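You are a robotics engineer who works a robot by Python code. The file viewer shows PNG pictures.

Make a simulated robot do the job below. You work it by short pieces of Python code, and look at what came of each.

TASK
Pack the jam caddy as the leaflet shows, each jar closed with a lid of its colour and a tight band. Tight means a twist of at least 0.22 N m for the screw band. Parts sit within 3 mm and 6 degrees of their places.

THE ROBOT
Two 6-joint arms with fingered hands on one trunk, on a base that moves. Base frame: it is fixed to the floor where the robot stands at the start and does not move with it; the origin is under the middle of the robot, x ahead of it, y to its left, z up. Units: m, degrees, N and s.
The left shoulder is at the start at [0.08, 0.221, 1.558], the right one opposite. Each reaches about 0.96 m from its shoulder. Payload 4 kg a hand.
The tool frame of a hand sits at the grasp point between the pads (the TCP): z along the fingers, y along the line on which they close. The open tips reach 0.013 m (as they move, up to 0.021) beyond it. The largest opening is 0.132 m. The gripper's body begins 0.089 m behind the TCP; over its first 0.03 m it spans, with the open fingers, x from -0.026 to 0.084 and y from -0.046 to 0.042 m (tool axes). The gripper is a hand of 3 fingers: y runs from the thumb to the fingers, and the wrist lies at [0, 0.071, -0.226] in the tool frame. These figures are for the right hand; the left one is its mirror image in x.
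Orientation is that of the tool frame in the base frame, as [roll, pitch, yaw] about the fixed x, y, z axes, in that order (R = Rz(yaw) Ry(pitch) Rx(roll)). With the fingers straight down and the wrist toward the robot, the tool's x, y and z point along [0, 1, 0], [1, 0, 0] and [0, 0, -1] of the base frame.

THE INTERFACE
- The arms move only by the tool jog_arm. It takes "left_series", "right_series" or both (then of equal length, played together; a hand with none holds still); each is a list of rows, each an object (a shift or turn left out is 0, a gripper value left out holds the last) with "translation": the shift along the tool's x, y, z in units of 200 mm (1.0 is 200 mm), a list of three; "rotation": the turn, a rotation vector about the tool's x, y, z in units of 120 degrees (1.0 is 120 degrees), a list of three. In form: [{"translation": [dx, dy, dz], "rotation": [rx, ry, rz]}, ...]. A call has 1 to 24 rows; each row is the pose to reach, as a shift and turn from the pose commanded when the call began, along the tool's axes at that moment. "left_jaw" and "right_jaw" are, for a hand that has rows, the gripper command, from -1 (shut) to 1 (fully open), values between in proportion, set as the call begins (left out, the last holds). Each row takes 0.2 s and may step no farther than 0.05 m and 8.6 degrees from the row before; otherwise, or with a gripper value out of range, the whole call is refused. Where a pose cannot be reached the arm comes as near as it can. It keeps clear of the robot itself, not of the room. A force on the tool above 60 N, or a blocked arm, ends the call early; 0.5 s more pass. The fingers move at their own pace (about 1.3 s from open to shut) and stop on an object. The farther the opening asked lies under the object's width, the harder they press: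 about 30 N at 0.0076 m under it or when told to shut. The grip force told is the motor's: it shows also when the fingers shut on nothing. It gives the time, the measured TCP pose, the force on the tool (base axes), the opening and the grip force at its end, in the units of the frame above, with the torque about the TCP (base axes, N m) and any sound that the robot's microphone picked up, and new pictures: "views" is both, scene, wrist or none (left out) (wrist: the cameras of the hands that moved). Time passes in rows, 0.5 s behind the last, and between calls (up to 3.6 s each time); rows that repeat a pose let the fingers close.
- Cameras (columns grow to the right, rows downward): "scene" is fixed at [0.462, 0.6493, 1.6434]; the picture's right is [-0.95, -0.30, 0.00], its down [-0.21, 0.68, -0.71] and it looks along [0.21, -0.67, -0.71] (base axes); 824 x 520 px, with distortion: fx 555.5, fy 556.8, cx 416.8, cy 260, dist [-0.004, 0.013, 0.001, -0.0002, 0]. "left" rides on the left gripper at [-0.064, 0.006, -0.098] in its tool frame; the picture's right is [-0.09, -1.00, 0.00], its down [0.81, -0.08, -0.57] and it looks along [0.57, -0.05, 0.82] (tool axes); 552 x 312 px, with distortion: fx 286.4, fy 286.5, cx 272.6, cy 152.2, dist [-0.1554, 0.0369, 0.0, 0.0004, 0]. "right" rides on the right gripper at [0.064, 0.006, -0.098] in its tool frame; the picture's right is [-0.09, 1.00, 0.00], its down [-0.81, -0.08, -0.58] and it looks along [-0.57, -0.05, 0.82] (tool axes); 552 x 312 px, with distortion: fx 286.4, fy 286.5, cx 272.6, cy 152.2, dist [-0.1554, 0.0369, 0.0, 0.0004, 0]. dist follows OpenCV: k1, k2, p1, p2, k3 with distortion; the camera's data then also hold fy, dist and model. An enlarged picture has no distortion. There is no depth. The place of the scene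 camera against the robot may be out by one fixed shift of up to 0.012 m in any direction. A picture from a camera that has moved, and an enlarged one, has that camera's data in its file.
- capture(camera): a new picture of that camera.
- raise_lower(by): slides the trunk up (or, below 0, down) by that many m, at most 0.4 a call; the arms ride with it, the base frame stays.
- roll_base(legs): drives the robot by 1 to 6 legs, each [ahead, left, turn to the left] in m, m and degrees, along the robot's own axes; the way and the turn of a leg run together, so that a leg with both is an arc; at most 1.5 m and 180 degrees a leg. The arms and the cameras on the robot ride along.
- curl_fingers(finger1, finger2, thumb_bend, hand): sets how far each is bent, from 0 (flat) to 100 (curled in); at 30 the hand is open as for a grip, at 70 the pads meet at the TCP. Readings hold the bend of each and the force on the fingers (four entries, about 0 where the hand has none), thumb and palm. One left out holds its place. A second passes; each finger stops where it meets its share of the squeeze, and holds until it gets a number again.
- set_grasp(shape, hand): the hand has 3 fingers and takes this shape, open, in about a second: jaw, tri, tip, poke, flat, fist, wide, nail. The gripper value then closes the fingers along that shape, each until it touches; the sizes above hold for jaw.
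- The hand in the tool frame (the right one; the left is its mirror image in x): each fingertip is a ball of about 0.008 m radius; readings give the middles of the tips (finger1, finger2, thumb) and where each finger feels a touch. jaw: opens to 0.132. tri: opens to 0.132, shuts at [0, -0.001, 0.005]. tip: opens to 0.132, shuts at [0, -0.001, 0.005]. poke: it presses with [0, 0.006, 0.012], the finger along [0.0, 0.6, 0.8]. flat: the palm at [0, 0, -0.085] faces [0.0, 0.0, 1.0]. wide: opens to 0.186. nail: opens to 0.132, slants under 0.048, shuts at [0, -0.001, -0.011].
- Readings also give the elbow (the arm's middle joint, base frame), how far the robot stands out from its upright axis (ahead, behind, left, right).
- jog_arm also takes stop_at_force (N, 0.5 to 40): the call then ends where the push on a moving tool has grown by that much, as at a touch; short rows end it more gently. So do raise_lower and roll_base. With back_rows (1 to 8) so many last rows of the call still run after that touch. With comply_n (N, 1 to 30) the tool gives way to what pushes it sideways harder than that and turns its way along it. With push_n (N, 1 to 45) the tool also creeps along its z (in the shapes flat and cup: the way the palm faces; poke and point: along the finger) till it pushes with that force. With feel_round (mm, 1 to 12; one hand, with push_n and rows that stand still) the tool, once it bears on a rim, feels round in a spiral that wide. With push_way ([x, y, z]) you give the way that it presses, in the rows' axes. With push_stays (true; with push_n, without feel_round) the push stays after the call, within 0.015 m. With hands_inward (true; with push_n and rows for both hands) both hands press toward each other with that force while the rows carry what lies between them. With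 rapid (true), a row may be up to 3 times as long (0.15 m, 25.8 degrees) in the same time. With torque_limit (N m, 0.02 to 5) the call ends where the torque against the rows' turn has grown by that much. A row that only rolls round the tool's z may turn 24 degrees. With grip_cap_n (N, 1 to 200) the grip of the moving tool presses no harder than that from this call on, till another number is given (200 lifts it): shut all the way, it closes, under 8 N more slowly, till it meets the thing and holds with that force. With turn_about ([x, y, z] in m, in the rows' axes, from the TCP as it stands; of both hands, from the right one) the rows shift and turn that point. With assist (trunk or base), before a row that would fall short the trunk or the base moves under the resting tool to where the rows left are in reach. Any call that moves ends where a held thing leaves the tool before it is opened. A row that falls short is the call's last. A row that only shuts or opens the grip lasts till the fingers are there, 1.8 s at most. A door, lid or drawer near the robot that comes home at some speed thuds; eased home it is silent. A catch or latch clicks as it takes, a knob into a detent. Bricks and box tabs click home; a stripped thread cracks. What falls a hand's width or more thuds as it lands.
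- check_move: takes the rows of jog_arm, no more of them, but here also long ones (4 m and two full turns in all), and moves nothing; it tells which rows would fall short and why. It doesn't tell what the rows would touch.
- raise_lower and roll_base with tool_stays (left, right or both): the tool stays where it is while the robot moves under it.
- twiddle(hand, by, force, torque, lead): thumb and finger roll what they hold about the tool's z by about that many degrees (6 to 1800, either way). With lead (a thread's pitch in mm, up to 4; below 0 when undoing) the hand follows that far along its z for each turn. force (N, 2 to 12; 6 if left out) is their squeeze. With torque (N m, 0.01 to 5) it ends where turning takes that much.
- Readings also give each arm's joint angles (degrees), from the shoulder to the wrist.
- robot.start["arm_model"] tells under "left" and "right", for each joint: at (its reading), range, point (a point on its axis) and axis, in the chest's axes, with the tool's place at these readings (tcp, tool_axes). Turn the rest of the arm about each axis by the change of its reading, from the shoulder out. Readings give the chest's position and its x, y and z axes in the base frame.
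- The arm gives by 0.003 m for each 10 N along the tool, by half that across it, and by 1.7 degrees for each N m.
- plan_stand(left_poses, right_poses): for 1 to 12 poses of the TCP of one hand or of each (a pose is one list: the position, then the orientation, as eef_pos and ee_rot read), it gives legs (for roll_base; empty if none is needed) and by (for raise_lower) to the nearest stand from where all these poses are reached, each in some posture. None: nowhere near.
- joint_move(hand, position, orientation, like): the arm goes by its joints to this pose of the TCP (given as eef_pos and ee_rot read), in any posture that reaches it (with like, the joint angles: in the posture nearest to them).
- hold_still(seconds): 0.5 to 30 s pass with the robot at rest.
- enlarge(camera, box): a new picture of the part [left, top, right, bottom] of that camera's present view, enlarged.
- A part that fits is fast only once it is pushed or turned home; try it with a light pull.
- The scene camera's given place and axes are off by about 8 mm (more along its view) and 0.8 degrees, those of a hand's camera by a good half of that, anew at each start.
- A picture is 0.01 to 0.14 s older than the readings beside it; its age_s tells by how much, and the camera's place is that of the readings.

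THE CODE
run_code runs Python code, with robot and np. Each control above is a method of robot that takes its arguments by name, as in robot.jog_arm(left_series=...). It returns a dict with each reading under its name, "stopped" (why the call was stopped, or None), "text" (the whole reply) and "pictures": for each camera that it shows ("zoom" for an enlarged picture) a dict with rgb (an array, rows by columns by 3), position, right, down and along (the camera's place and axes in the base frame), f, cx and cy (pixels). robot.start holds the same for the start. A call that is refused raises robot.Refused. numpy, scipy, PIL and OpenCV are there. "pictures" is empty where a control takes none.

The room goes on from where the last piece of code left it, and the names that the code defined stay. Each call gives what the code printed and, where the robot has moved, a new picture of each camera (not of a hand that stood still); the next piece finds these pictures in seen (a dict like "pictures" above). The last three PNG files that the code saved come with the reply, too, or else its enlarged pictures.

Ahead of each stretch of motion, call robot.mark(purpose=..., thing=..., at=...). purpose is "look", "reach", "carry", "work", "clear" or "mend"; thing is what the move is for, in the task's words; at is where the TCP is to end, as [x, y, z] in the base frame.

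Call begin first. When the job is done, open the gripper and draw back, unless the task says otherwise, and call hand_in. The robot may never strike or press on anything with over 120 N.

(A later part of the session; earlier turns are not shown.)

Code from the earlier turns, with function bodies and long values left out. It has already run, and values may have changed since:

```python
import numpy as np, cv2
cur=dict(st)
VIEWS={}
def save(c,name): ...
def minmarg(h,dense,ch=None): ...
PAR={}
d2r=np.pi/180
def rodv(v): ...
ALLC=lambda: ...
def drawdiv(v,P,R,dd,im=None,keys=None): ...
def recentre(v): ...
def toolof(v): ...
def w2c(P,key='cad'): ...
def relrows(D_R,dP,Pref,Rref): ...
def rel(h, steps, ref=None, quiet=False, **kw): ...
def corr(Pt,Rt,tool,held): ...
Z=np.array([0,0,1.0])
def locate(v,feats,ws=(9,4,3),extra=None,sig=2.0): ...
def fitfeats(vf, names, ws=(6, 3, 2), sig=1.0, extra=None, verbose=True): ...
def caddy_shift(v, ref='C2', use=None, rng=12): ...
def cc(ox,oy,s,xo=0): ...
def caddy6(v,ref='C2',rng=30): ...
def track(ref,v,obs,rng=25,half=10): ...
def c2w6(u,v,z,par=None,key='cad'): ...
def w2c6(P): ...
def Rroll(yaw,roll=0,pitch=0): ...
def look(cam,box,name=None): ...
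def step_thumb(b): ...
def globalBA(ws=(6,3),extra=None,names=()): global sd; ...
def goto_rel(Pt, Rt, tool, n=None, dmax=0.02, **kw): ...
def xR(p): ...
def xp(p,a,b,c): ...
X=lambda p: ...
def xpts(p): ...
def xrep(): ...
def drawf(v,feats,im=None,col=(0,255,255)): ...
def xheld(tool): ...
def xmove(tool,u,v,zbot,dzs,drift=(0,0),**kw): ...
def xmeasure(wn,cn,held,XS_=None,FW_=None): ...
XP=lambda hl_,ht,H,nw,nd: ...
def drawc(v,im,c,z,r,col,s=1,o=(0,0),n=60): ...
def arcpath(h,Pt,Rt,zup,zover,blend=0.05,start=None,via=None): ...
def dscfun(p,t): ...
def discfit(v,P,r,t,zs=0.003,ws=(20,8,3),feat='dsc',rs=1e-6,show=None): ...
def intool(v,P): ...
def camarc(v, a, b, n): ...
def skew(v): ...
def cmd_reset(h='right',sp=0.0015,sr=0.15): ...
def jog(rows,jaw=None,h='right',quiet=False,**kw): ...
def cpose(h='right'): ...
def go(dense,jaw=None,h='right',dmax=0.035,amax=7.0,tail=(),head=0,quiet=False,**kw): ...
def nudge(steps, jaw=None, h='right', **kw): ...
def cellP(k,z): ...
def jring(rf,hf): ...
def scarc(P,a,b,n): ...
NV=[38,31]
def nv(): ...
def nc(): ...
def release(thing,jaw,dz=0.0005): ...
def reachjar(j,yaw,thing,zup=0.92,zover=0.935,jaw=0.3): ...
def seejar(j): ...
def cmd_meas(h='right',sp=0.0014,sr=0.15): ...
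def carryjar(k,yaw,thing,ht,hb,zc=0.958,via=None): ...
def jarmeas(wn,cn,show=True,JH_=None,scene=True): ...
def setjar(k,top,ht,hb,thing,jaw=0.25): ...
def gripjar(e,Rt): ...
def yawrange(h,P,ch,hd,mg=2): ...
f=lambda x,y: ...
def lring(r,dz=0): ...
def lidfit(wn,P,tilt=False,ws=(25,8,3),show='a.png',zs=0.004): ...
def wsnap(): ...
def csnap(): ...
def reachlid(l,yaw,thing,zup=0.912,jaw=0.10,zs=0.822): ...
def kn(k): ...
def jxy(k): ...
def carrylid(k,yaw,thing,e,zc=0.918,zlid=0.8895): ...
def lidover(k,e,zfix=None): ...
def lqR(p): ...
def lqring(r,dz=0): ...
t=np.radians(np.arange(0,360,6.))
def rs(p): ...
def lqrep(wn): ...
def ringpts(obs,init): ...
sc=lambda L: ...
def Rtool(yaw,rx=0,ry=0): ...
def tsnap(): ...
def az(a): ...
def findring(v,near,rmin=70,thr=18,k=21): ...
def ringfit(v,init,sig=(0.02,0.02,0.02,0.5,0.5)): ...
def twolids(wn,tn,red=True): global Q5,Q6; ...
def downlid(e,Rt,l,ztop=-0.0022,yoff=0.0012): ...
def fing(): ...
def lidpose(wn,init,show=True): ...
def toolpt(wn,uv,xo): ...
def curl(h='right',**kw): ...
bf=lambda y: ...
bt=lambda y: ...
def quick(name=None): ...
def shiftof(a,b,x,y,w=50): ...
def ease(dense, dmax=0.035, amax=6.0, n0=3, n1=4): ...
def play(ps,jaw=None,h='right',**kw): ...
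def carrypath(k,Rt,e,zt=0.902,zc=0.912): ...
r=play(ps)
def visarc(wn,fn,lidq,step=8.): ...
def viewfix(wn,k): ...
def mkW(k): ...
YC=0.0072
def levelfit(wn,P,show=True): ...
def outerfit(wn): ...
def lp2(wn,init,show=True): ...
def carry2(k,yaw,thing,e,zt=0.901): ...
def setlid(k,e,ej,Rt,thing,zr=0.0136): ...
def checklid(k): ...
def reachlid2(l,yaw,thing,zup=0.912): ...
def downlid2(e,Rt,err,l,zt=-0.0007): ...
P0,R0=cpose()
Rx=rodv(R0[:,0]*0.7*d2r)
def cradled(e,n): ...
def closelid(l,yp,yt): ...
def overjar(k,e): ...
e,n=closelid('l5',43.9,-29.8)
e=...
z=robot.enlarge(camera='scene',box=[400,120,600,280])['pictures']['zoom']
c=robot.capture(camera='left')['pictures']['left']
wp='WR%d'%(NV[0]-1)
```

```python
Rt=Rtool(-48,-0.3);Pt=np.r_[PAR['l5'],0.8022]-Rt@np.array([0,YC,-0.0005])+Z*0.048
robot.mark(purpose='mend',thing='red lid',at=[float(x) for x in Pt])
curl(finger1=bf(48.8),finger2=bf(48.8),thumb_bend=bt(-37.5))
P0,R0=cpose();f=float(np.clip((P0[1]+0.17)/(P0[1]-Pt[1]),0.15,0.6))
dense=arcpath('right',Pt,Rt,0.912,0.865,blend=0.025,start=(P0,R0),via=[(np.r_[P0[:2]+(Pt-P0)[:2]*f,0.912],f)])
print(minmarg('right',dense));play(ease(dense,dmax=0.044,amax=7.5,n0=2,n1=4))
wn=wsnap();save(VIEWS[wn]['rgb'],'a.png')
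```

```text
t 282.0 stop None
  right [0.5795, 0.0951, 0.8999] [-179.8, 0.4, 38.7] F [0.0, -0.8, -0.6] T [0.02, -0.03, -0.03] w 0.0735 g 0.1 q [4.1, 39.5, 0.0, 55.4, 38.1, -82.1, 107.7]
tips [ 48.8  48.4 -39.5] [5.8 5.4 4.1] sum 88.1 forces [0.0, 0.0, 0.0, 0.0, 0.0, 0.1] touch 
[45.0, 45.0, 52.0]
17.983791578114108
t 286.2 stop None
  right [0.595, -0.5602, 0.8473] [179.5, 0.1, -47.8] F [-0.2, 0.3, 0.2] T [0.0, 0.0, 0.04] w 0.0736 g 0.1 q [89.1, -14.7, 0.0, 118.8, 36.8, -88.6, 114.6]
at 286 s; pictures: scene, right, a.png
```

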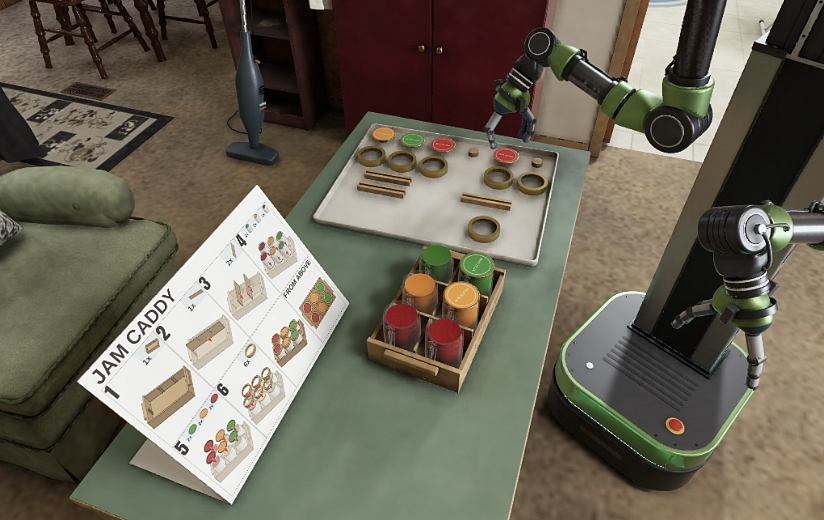

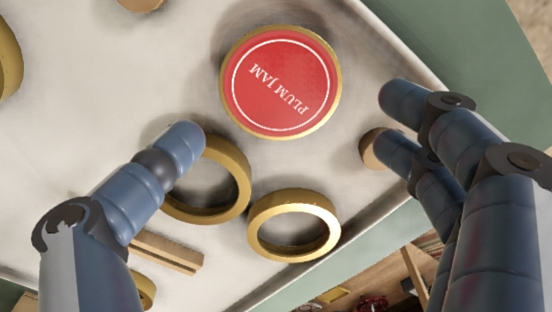

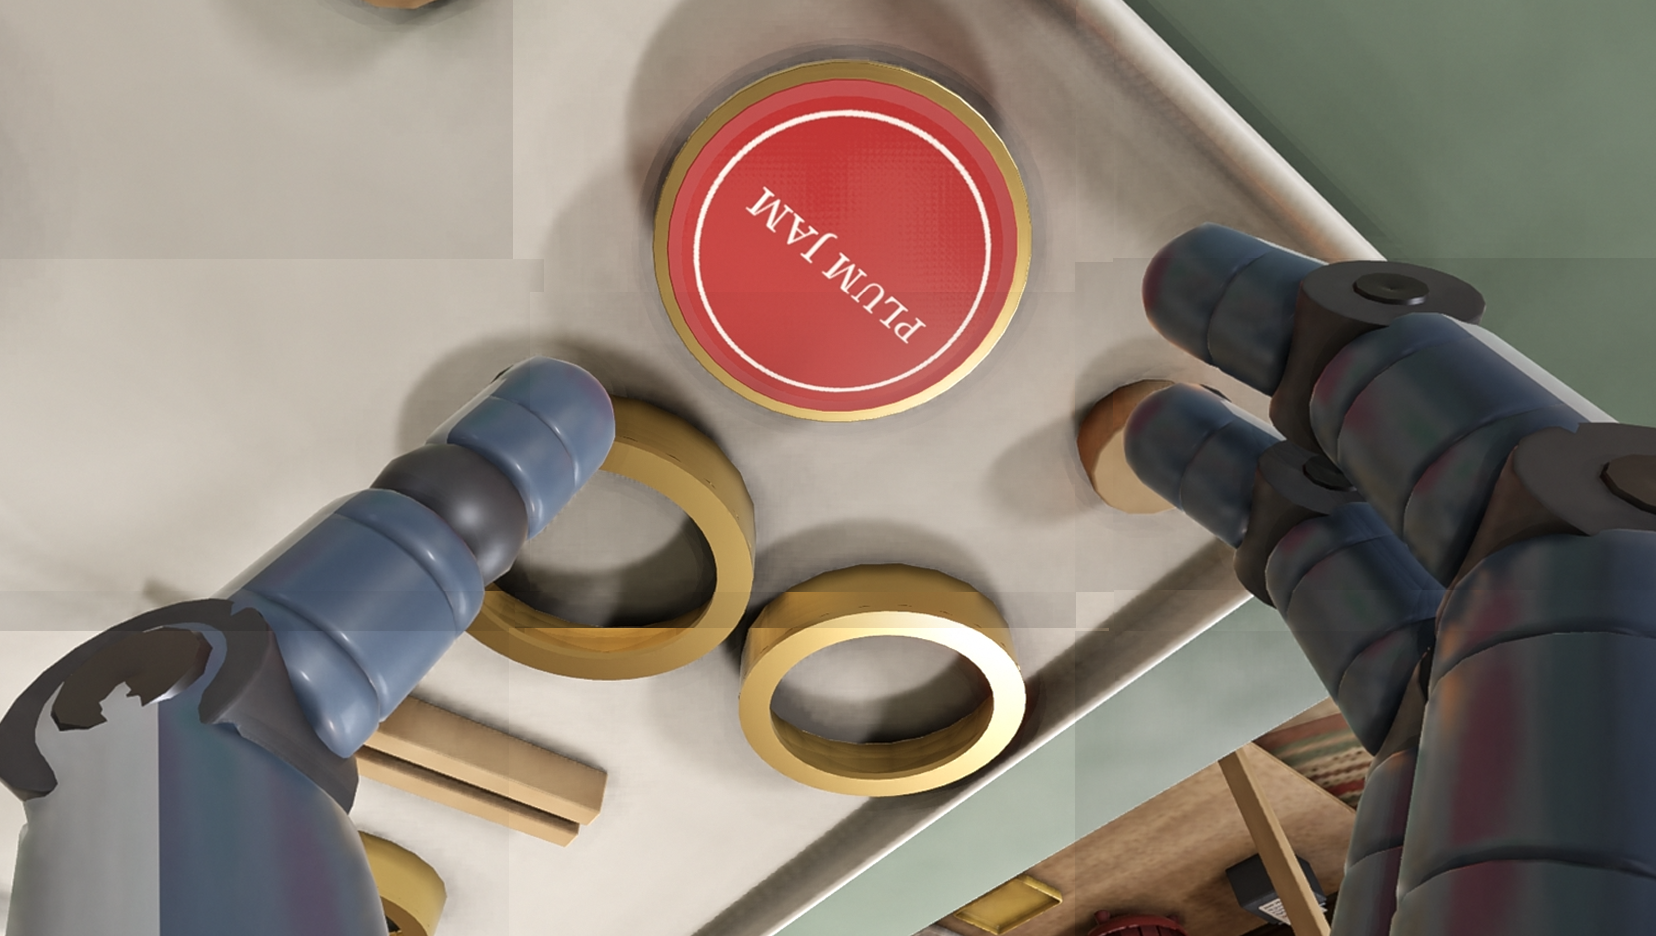

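```python
e=levelfit(wn,np.r_[PAR['l5'],0.8022],show=False);Rt=toolof(wn)[1];err=cpose()[0]-toolof(wn)[0];print(np.round(err*1000,1))
PAR['l5']=PAR['lq'][:2].copy()
def downlid2(e,Rt,err,l,zt=-0.0002,zc=0.8021):
    d=Rt@(e-np.array([0,YC,zt]))-0.7*err;dzv=-d[2];d[2]=0
    dz=0.5*dzv+0.5*(cpose()[0][2]-zc)
    n=np.linalg.norm(d);d=d*max(n-0.0005,0)/max(n,1e-9)*0.8;print('shift',np.round(d*1000,1),round(dzv*1000,1),round(dz*1000,1))
    fs=(0.1,0.3,0.52,0.72,0.87,0.96,1) if dz<0.03 else (0.1,0.22,0.34,0.46,0.58,0.7,0.8,0.89,0.95,0.985,1)
    r=nudge([d*min(1,0.7+0.3*i)-Z*dz*f for i,f in enumerate(fs)],stop_at_force=2.5)
    wn=wsnap();e,n=lp2(wn,np.r_[PAR[l],0.8022,0,0]);fing();return e
e=downlid2(e,Rt,err,'l5')
```

```text
lid [ 0.594 -0.564  0.802] in tool [ 1.9  2.9 46.3]
[0.9 0.3 0.2]
shift [2.4 0.7 0. ] 46.7 46.5
t 288.9 stop None
  right [0.6004, -0.5601, 0.8034] [179.5, 0.1, -47.8] F [-0.8, -0.3, -0.1] T [0.02, 0.0, 0.0] w 0.0736 g 0.0 q [88.5, -14.8, 0.0, 111.2, 36.9, -82.0, 110.4]
lid in tool [-0.5  7.1  1.3] tilt about x,y [-0.7 -0. ] top z at f1,f2,thumb [0.9 0.9 1.7] world [ 0.594  -0.5642  0.802 ]
tips [ 48.8  48.4 -39.5] [5.8 5.4 4.1] sum 88.1 forces [0.0, 0.0, 0.0, 0.1, 0.0, 0.0] touch
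at 289 s; pictures: scene, right, a.png
```

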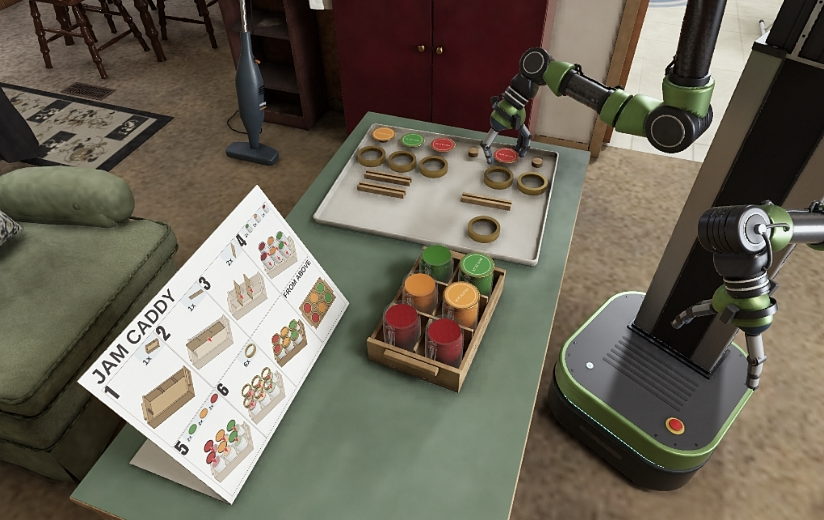

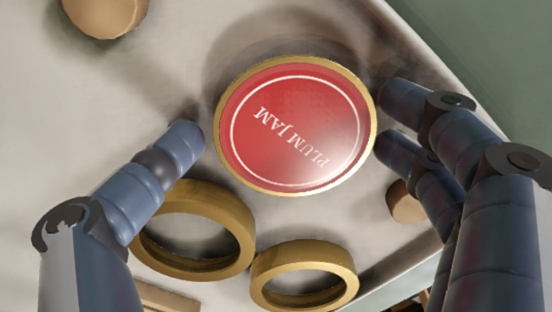

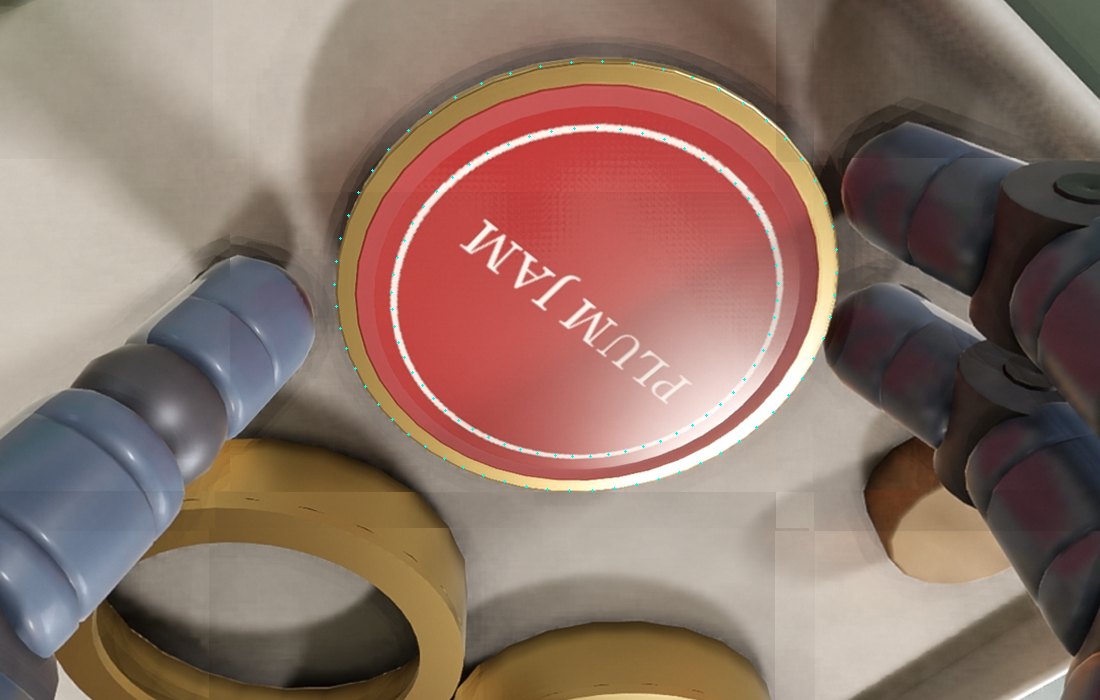

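```python
nudge([-Z*0.0012],stop_at_force=2)
wn=wsnap();e,n=lp2(wn,np.r_[PAR['l5'],0.8022,0,0]);fing()
if -0.001<e[2]<0.0002 and max(cur['right_finger forces'])<0.3: e,n=closelid('l5',45.7,-32.0)
```

```text
t 289.6 stop None
  right [0.5989, -0.5601, 0.8017] [179.5, 0.1, -47.8] F [0.6, 0.1, 0.8] T [-0.02, -0.01, -0.03] w 0.0736 g 0.0 q [88.5, -14.8, 0.0, 111.0, 37.0, -81.8, 110.3]
lid in tool [-0.1  7.5 -0.3] tilt about x,y [0.9 0.2] top z at f1,f2,thumb [ 0.2  0.1 -0.8] world [ 0.5934 -0.5644  0.8019]
tips [ 48.8  48.4 -39.5] [5.8 5.4 4.1] sum 88.1 forces [0.0, 0.0, 0.0, 0.1, 0.0, 0.0] touch 
t 290.4 stop None
  right [0.5995, -0.5585, 0.8014] [179.5, 0.1, -47.8] F [0.4, -0.2, 0.0] T [0.0, 0.01, -0.01] w 0.0662 g 0.1 q [88.6, -14.8, 0.0, 111.0, 37.0, -81.9, 110.2]
tips [ 45.9  46.1 -34.1] [5.4 4.8 3.3] sum 80.1 forces [0.1, 0.0, 0.1, 0.0, 0.0, 0.0] touch 
[47.0, 47.0, 55.0]
lid in tool [ 0.   7.4 -0.9] tilt about x,y [ 0.3 -0.4] top z at f1,f2,thumb [-0.8 -0.7 -1.1] world [ 0.5937 -0.5643  0.8024]
at 290 s; pictures: scene, right, a.png
```

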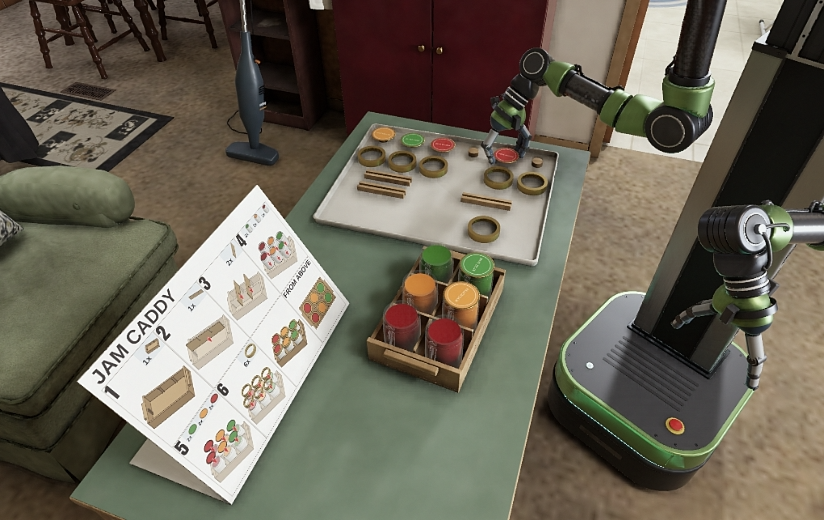

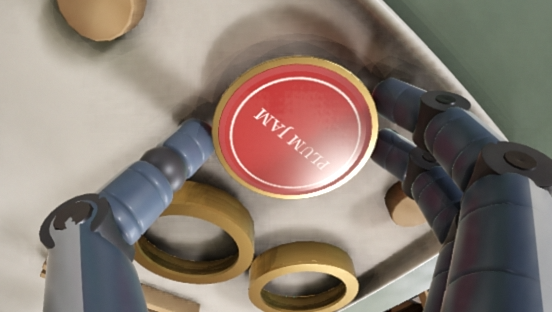

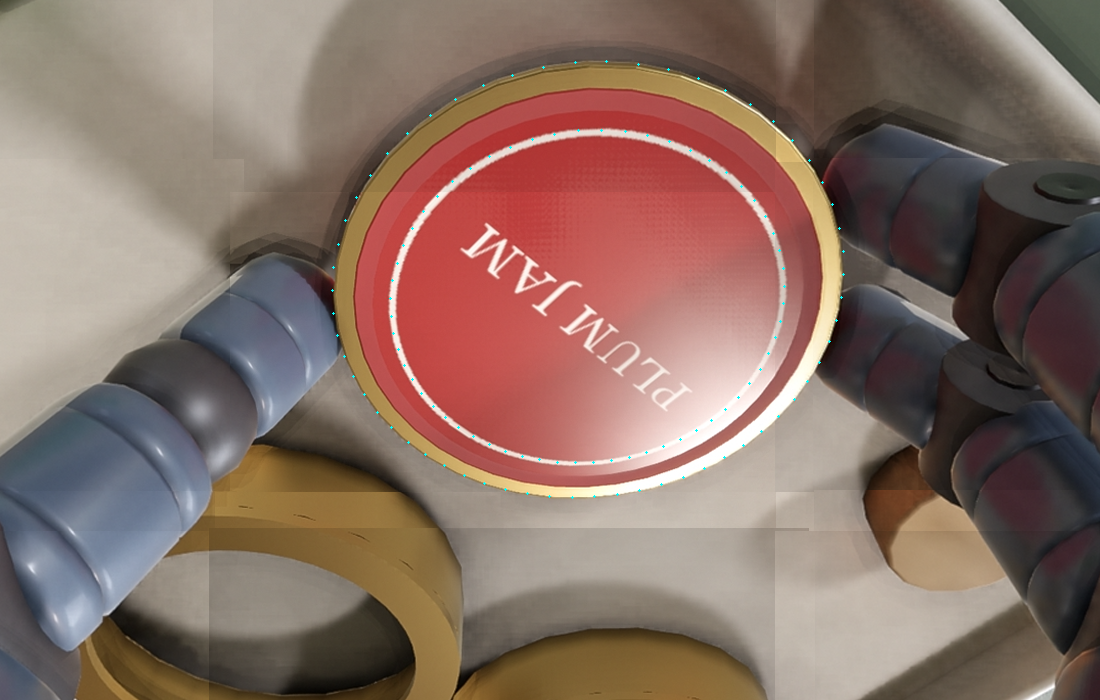

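```python
def cradled(e,n):
    zf=lambda x,y:e[2]-(n[0]*(x-e[0])+n[1]*(y-e[1]))/n[2]
    f=np.array(cur['right_fingertips']);gap=e[1]-f[2,1]
    print('thumb to lid centre',round(gap*1000,1))
    return bool(zf(0,e[1]+0.031)<-0.0032 and zf(0,e[1]-0.033)<0.0002 and zf(0,e[1]+0.031)>-0.0095 and abs(n[0])<0.07 and 0.0395<gap<0.0421 and max(cur['right_finger forces'])<0.35)
def closelid(l,yp,yt):
    curl(finger1=bf(yp),finger2=bf(yp),thumb_bend=bt(yt))
    robot.capture(camera='right')
    wn=wsnap();return lp2(wn,np.r_[PAR[l],0.804,0,0])
e,n=closelid('l5',43.9,-30.0);print(cradled(e,n))
```

```text
t 291.3 stop None
  right [0.5995, -0.5586, 0.8014] [179.5, 0.1, -47.8] F [0.7, -0.1, 0.4] T [0.01, -0.01, 0.01] w 0.0635 g 0.4 q [88.6, -14.7, 0.0, 111.0, 37.0, -82.0, 110.2]
tips [ 45.3  45.3 -33.5] [6.2 5.3 4.3] sum 78.8 forces [0.1, 0.1, 0.1, 0.0, 0.1, 0.0] touch 
[48.0, 48.0, 56.0]
lid in tool [-0.3  8.4 -2.4] tilt about x,y [-2.2 -2.6] top z at f1,f2,thumb [-4.1 -3.2 -1.2] world [ 0.5927 -0.5648  0.8039]
thumb to lid centre 41.9
True
at 291 s; pictures: scene, right, a.png
```

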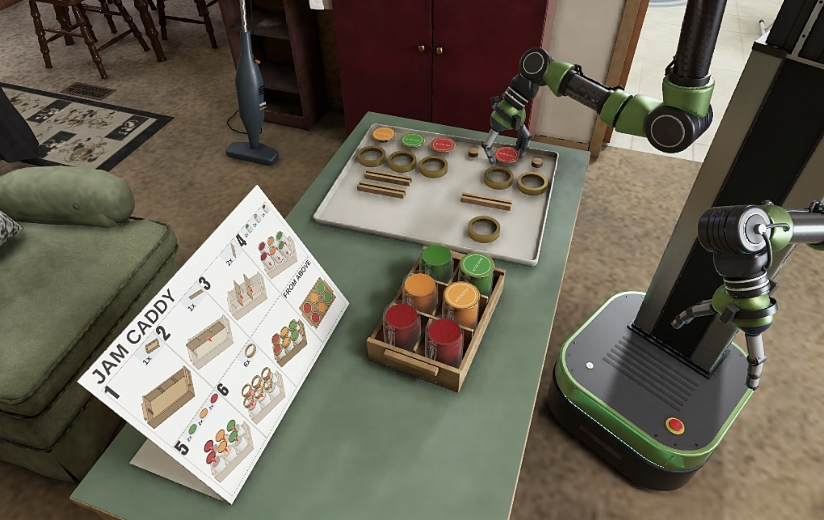

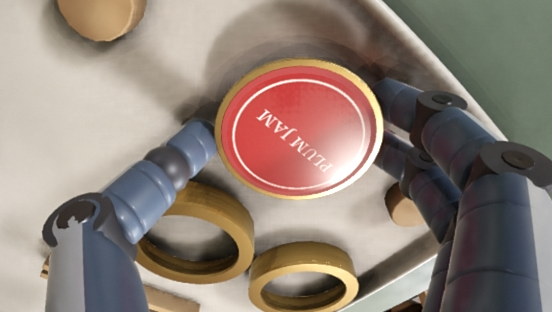

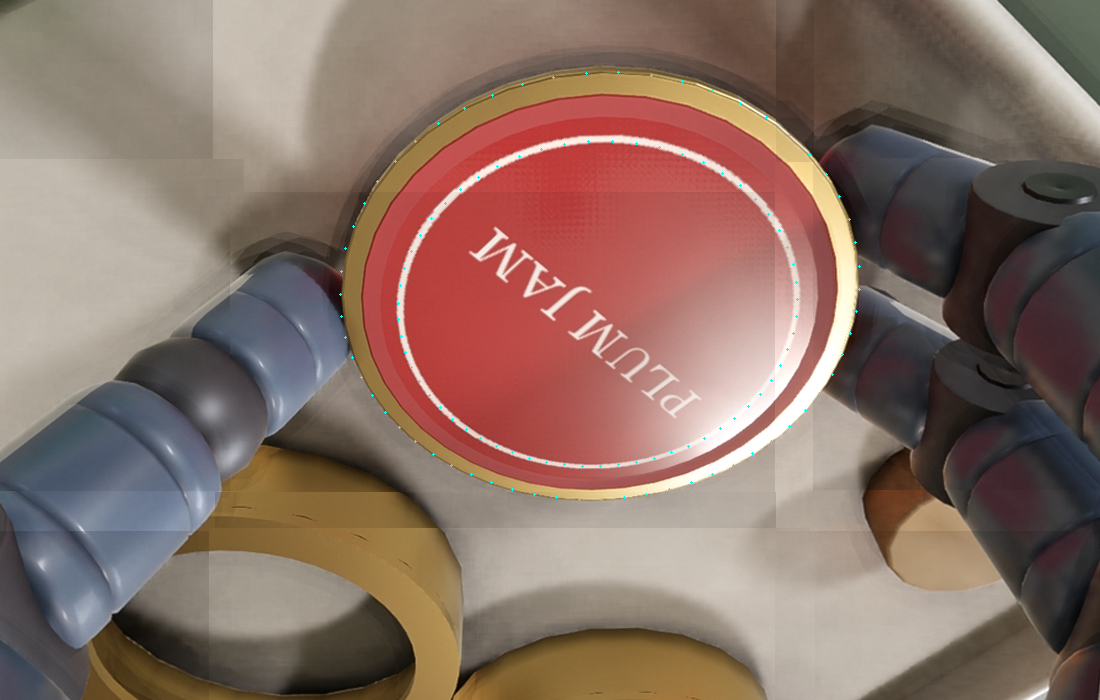

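```python
e,n=closelid('l5',43.5,-29.3);print(cradled(e,n),cur['right_width'])
```

```text
t 292.2 stop None
  right [0.5995, -0.5586, 0.8014] [179.5, 0.1, -47.8] F [-0.5, -0.6, 0.0] T [-0.01, -0.02, -0.02] w 0.0616 g 0.2 q [88.6, -14.8, 0.0, 111.0, 37.0, -82.0, 110.2]
tips [ 45.3  45.3 -30.9] [6.2 5.3 4.9] sum 76.2 forces [0.1, 0.1, 0.1, 0.1, 0.1, 0.0] touch 
[48.0, 48.0, 57.0]
lid in tool [ 0.1 10.  -4. ] tilt about x,y [-4.4 -1.5] top z at f1,f2,thumb [-6.6 -6.1 -1.4] world [ 0.5918 -0.5662  0.8054]
thumb to lid centre 40.9
True 0.0616
at 292 s; pictures: scene, a.png
```

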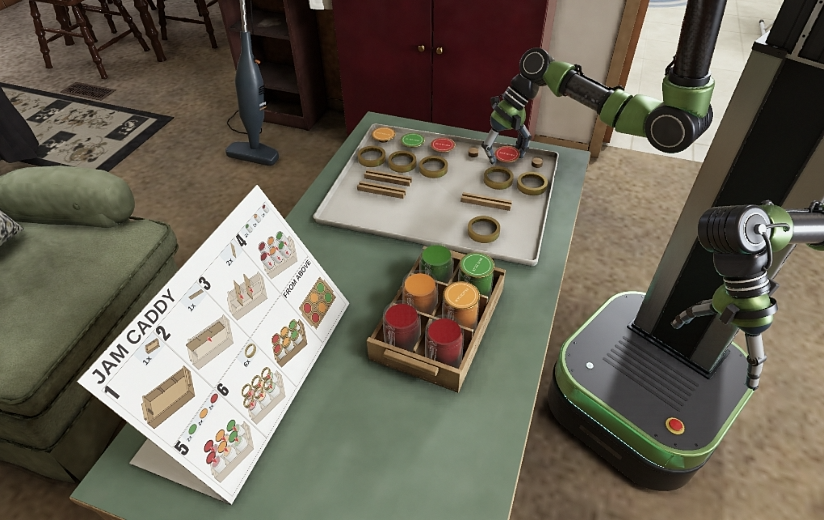

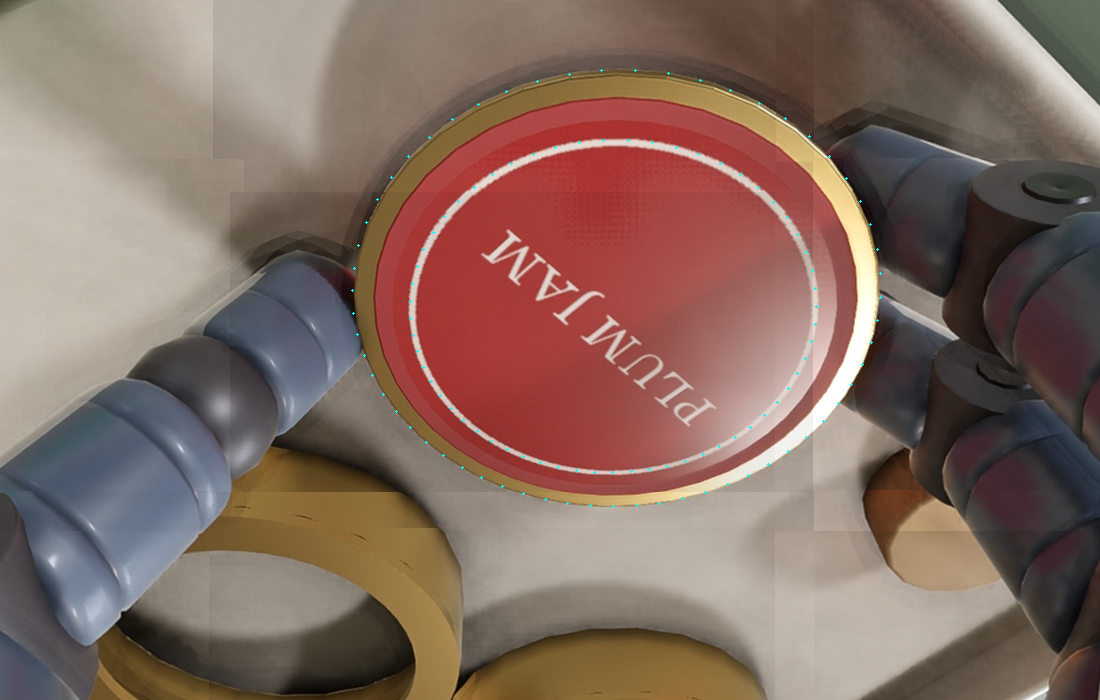

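```python
k=(-1,1);e0=e.copy();e,ej,Rt=carry2(k,38.6,'red lid',e)
if np.linalg.norm(e-e0)<0.002 and np.linalg.norm((ej-e)[:2])<0.0015:
    ok=setlid(k,e,ej,Rt,'red lid',zr=0.013);print(ok)
```

```text
margin 18.76711287369875
23 rows
t 298.0 stop None
  right [0.5799, 0.0907, 0.9021] [-179.9, -0.2, 38.7] F [0.1, -0.1, 0.3] T [0.01, -0.02, 0.0] w 0.0616 g 0.2 q [4.3, 38.3, 0.0, 58.0, 37.9, -82.9, 108.0]
tips [ 45.3  45.3 -30.9] [6.2 5.3 4.9] sum 76.2 forces [0.1, 0.0, 0.0, 0.1, 0.1, 0.0] touch 
fit n 22 med 0.21 {}
lid in tool [-0.  10.3 -2.9] tilt about x,y [-3.5 -0.9] top z at f1,f2,thumb [-4.9 -4.6 -0.8] world [0.5863 0.0826 0.9052]
jar mouth in tool [ 1.1  8.7 21.9] verr [-0.3  0.1  1. ] ['J11', 'WJ-10'] cmd-actual in tool [ 0.5 -0.7  0.1]
at 298 s; pictures: scene, right, a.png
```

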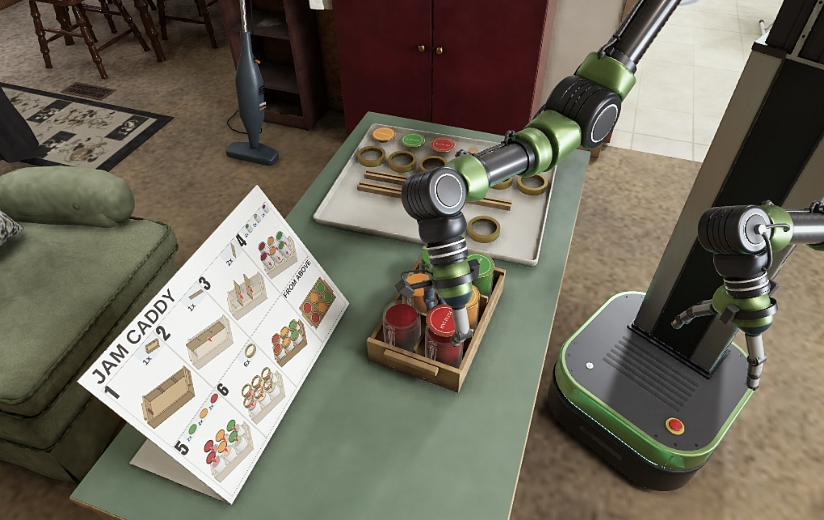

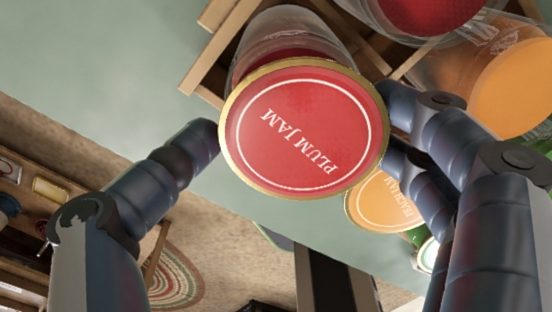

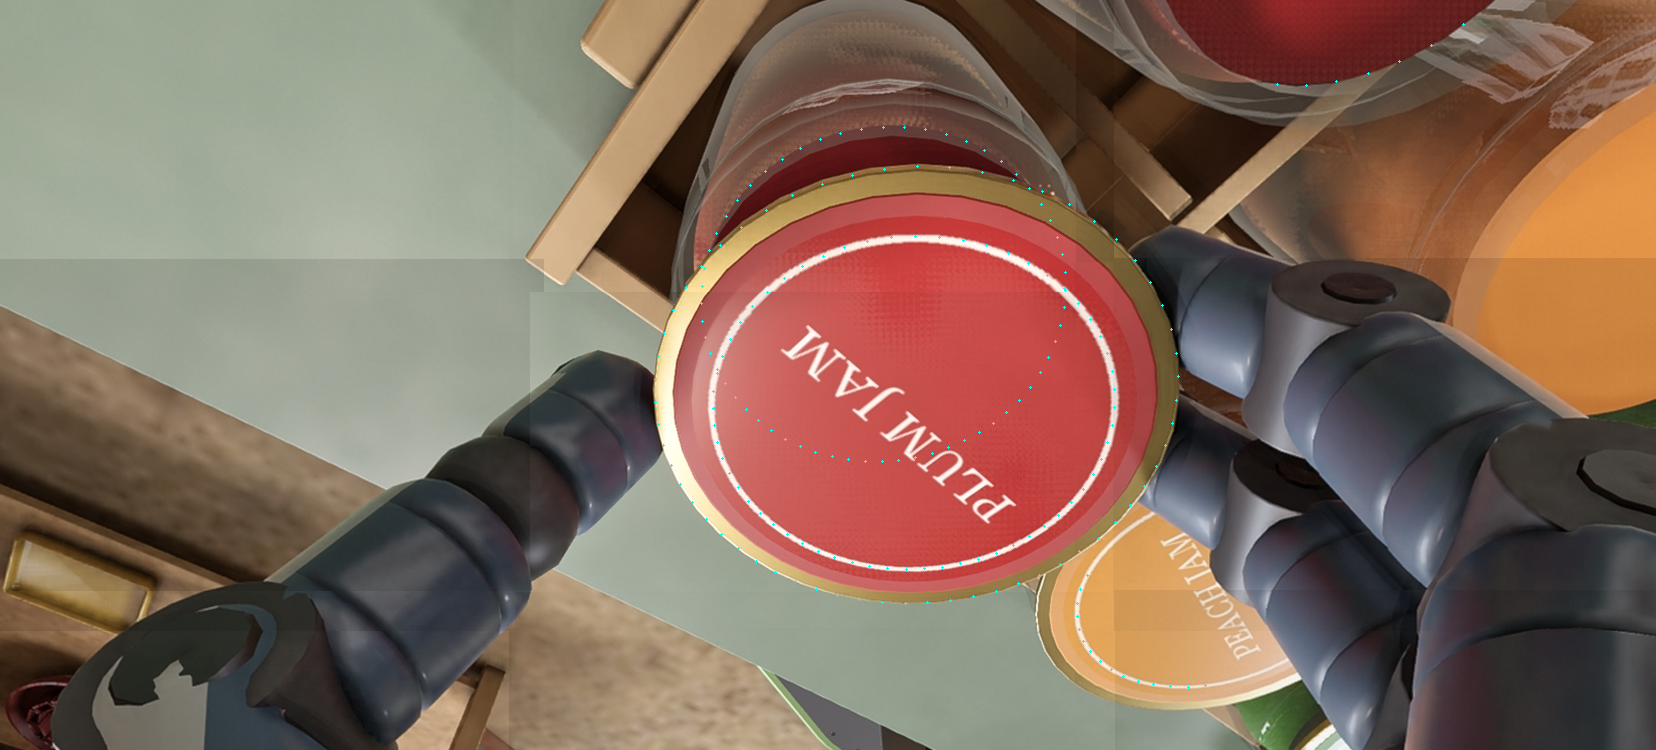

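```python
def setlid(k,e,ej,Rt,thing,zr=0.0132):
    d=Rt@np.r_[(ej-e)[:2],0];n=np.linalg.norm(d);d=d*max(n-0.0008,0)/max(n,1e-9)*0.7;dz=ej[2]-zr;print('shift',np.round(d*1000,1),round(dz*1000,1))
    nudge([d-Z*dz*0.55,d-Z*dz],stop_at_force=2)
    e,ej,Rt=overjar(k,e)
    if np.linalg.norm((ej-e)[:2])>0.0017: print('STILL OFF');return False
    P0,_=cpose();robot.mark(purpose='clear',thing=thing,at=[float(x) for x in P0+Z*0.015])
    curl(finger1=bf(48.8),finger2=bf(48.8))
    return checklid(k)
ok=setlid(k,e,ej,Rt,'red lid');print(ok)
```

```text
shift [-0.   0.8  0. ] 8.7
t 299.0 stop None
  right [0.5796, 0.0923, 0.8934] [-179.9, -0.2, 38.7] F [-0.7, -0.5, 0.9] T [-0.04, 0.0, 0.0] w 0.0615 g 0.5 q [4.2, 38.6, 0.0, 55.7, 38.0, -81.4, 107.0]
fit n 24 med 0.24 {}
lid in tool [ 0.5  9.9 -4.5] tilt about x,y [-5.2 -4.1] top z at f1,f2,thumb [-8.  -6.6 -1.4] world [0.5861 0.0849 0.8971]
jar mouth in tool [ 0.4 10.3 12.1] verr [ 0.1 -0.4 -0.5] ['J11', 'WJ-10'] cmd-actual in tool [0.2 0.5 0.3]
t 300.2 stop None
  right [0.5796, 0.0925, 0.8931] [-179.9, -0.2, 38.8] F [0.3, -0.1, -0.1] T [-0.03, 0.02, 0.02] w 0.0651 g 0.0 q [4.2, 38.6, 0.0, 55.7, 38.1, -81.3, 106.9]
tips [ 47.1  49.  -30.9] [5.7 5.  4.9] sum 79.0 forces [0.0, 0.1, 0.0, 0.1, 0.1, 0.1] touch 
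[46.0, 45.0, 57.0]
fit n 24 med 0.16 {}
fit n 88 med 0.75 {'lq': [0.05, 0.06, 0.14, 3.76, 4.25]}
lid off jar [0.6 0.3] z 0.8835 tilt [-0.   0.1]
True
at 300 s; pictures: scene, right, a.png, b.png
```

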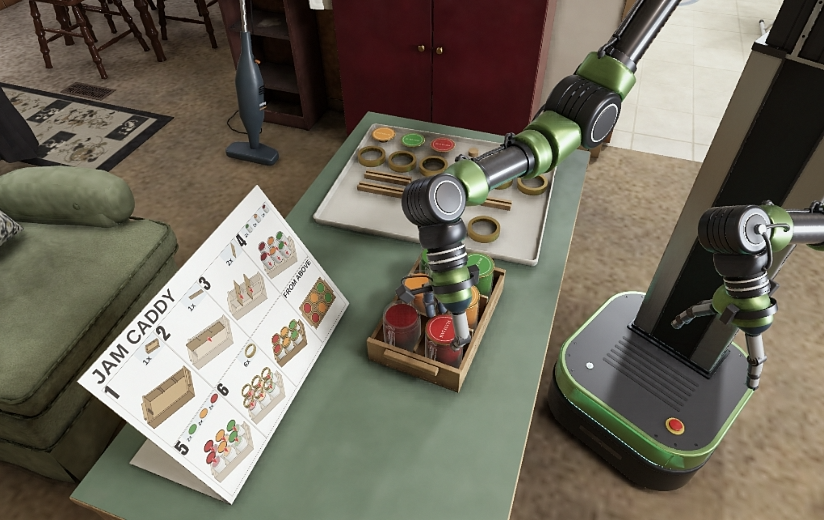

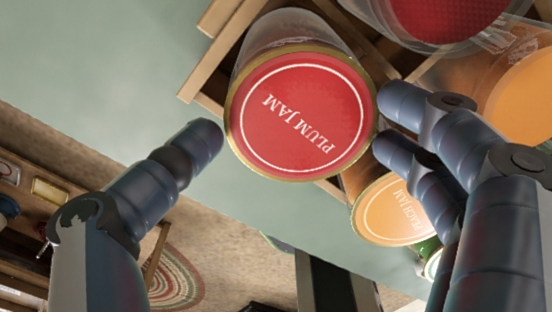

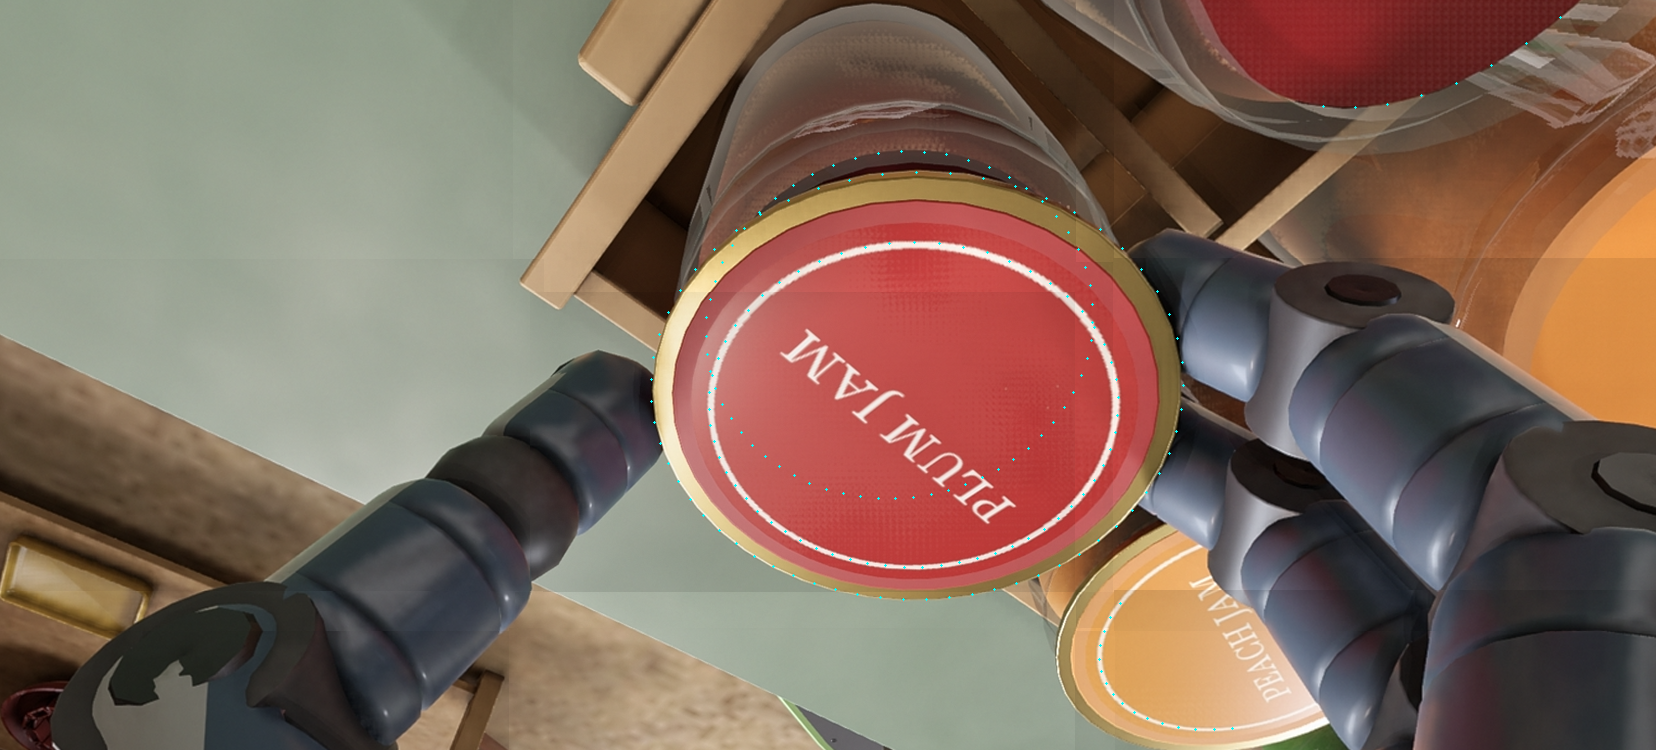

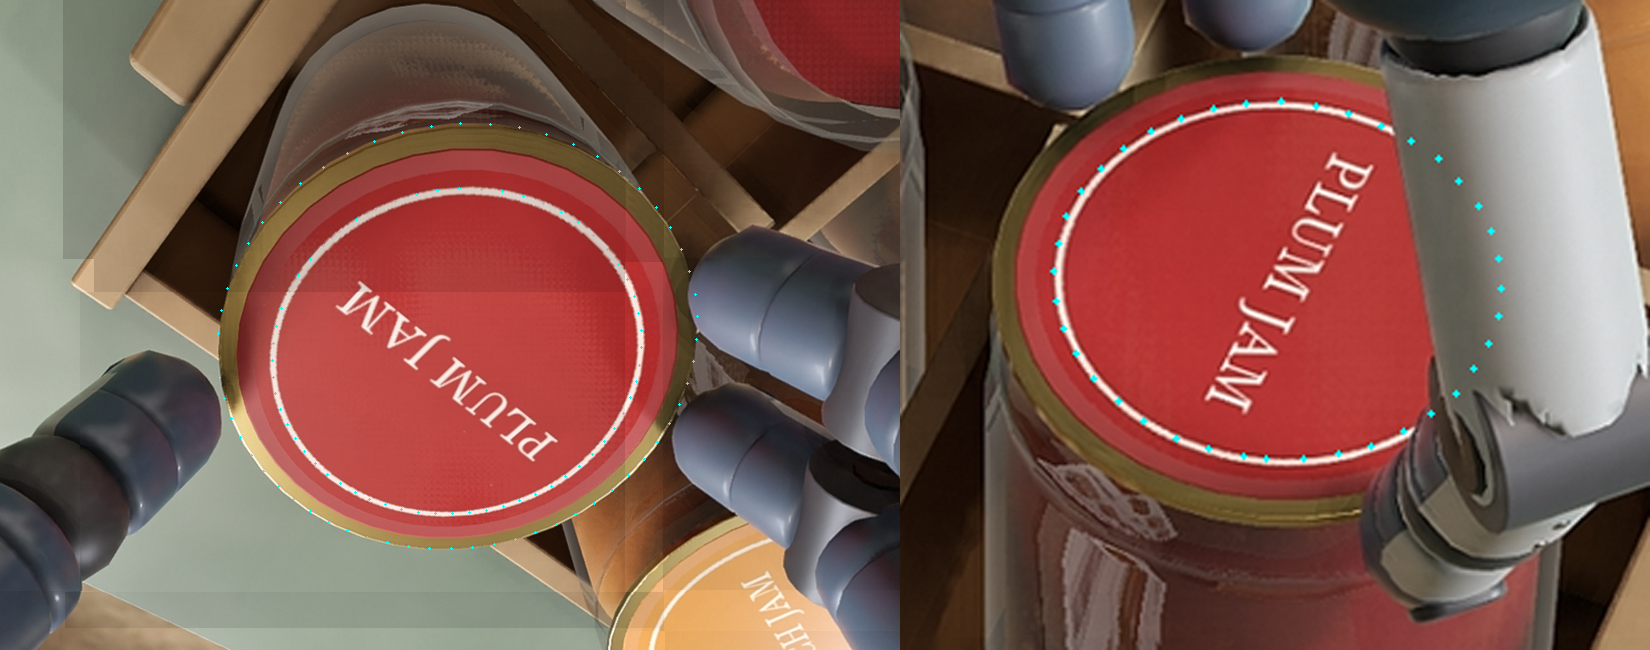

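```python
def reachlid2(l,yaw,thing,zup=0.912):
    Rt=Rtool(yaw,-0.2);Pt=np.r_[PAR[l],0.8022]-Rt@np.array([0,YC,-0.0003])+Z*0.022
    P0,R0=cpose();f=float(np.clip((P0[1]+0.17)/(P0[1]-Pt[1]),0.15,0.6))
    dense=arcpath('right',Pt,Rt,zup,0.85,blend=0.025,start=(P0,R0),via=[(np.r_[P0[:2]+(Pt-P0)[:2]*f,zup],f)])
    m=minmarg('right',dense);print('margin',m);assert m>2
    robot.mark(purpose='reach',thing=thing,at=[float(x) for x in Pt-Z*0.022])
    play(ease(dense,dmax=0.044,amax=7.5,n0=2,n1=4))
    wn=wsnap();e=levelfit(wn,np.r_[PAR[l],0.8022]);print('cmd-actual',np.round((cpose()[0]-toolof(wn)[0])*1000,1));return e,toolof(wn)[1],cpose()[0]-toolof(wn)[0]
mkW(k)
curl(thumb_bend=bt(-37.0))
e,Rt,err=reachlid2('l3',-48,'red lid')
if abs(e[1]-YC)<0.004 and abs(e[0])<0.004: e=downlid2(e,Rt,err,'l3',zt=-0.0007,zc=0.8016)
```

```text
t 301.1 stop None
  right [0.5796, 0.0925, 0.8931] [-179.9, -0.2, 38.8] F [0.5, 0.3, 0.0] T [-0.01, -0.01, -0.03] w 0.0727 g 0.0 q [4.2, 38.6, 0.0, 55.7, 38.1, -81.3, 106.9]
tips [ 47.1  49.  -39.8] [5.7 5.  3.8] sum 87.8 forces [0.0, 0.0, 0.0, 0.1, 0.0, 0.0] touch 
[46.0, 45.0, 52.0]
margin 24.39645201791953
t 306.1 stop None
  right [0.7708, -0.561, 0.8261] [179.5, 0.0, -47.7] F [-0.4, -0.3, -0.5] T [0.01, -0.03, 0.0] w 0.073 g 0.0 q [78.5, 9.7, 0.0, 89.1, 34.0, -78.3, 119.7]
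lid [ 0.7642 -0.565   0.8026] in tool [-1.3  7.9 23.5]
cmd-actual [-0.9  0.4 -0.9]
shift [-0.4  0.   0. ] 23.5 23.5
t 307.9 stop None
  right [0.7701, -0.558, 0.8002] [179.5, 0.1, -47.7] F [0.4, 0.6, 0.3] T [0.02, -0.02, 0.01] w 0.073 g 0.8 q [78.4, 9.4, 0.0, 85.3, 34.6, -74.9, 117.5]
lid in tool [ 0.9  8.1 -1.7] tilt about x,y [-0.3 -0.9] top z at f1,f2,thumb [-2.  -1.7 -1.5] world [ 0.7639 -0.5636  0.8028]
tips [ 47.1  49.  -39.8] [5.7 5.  3.8] sum 87.8 forces [0.0, 0.0, 0.0, 0.0, 0.5, 0.0] touch [None, None, [0.0013, -0.0426, 0.0148]]
at 308 s; pictures: scene, right, a.png
```

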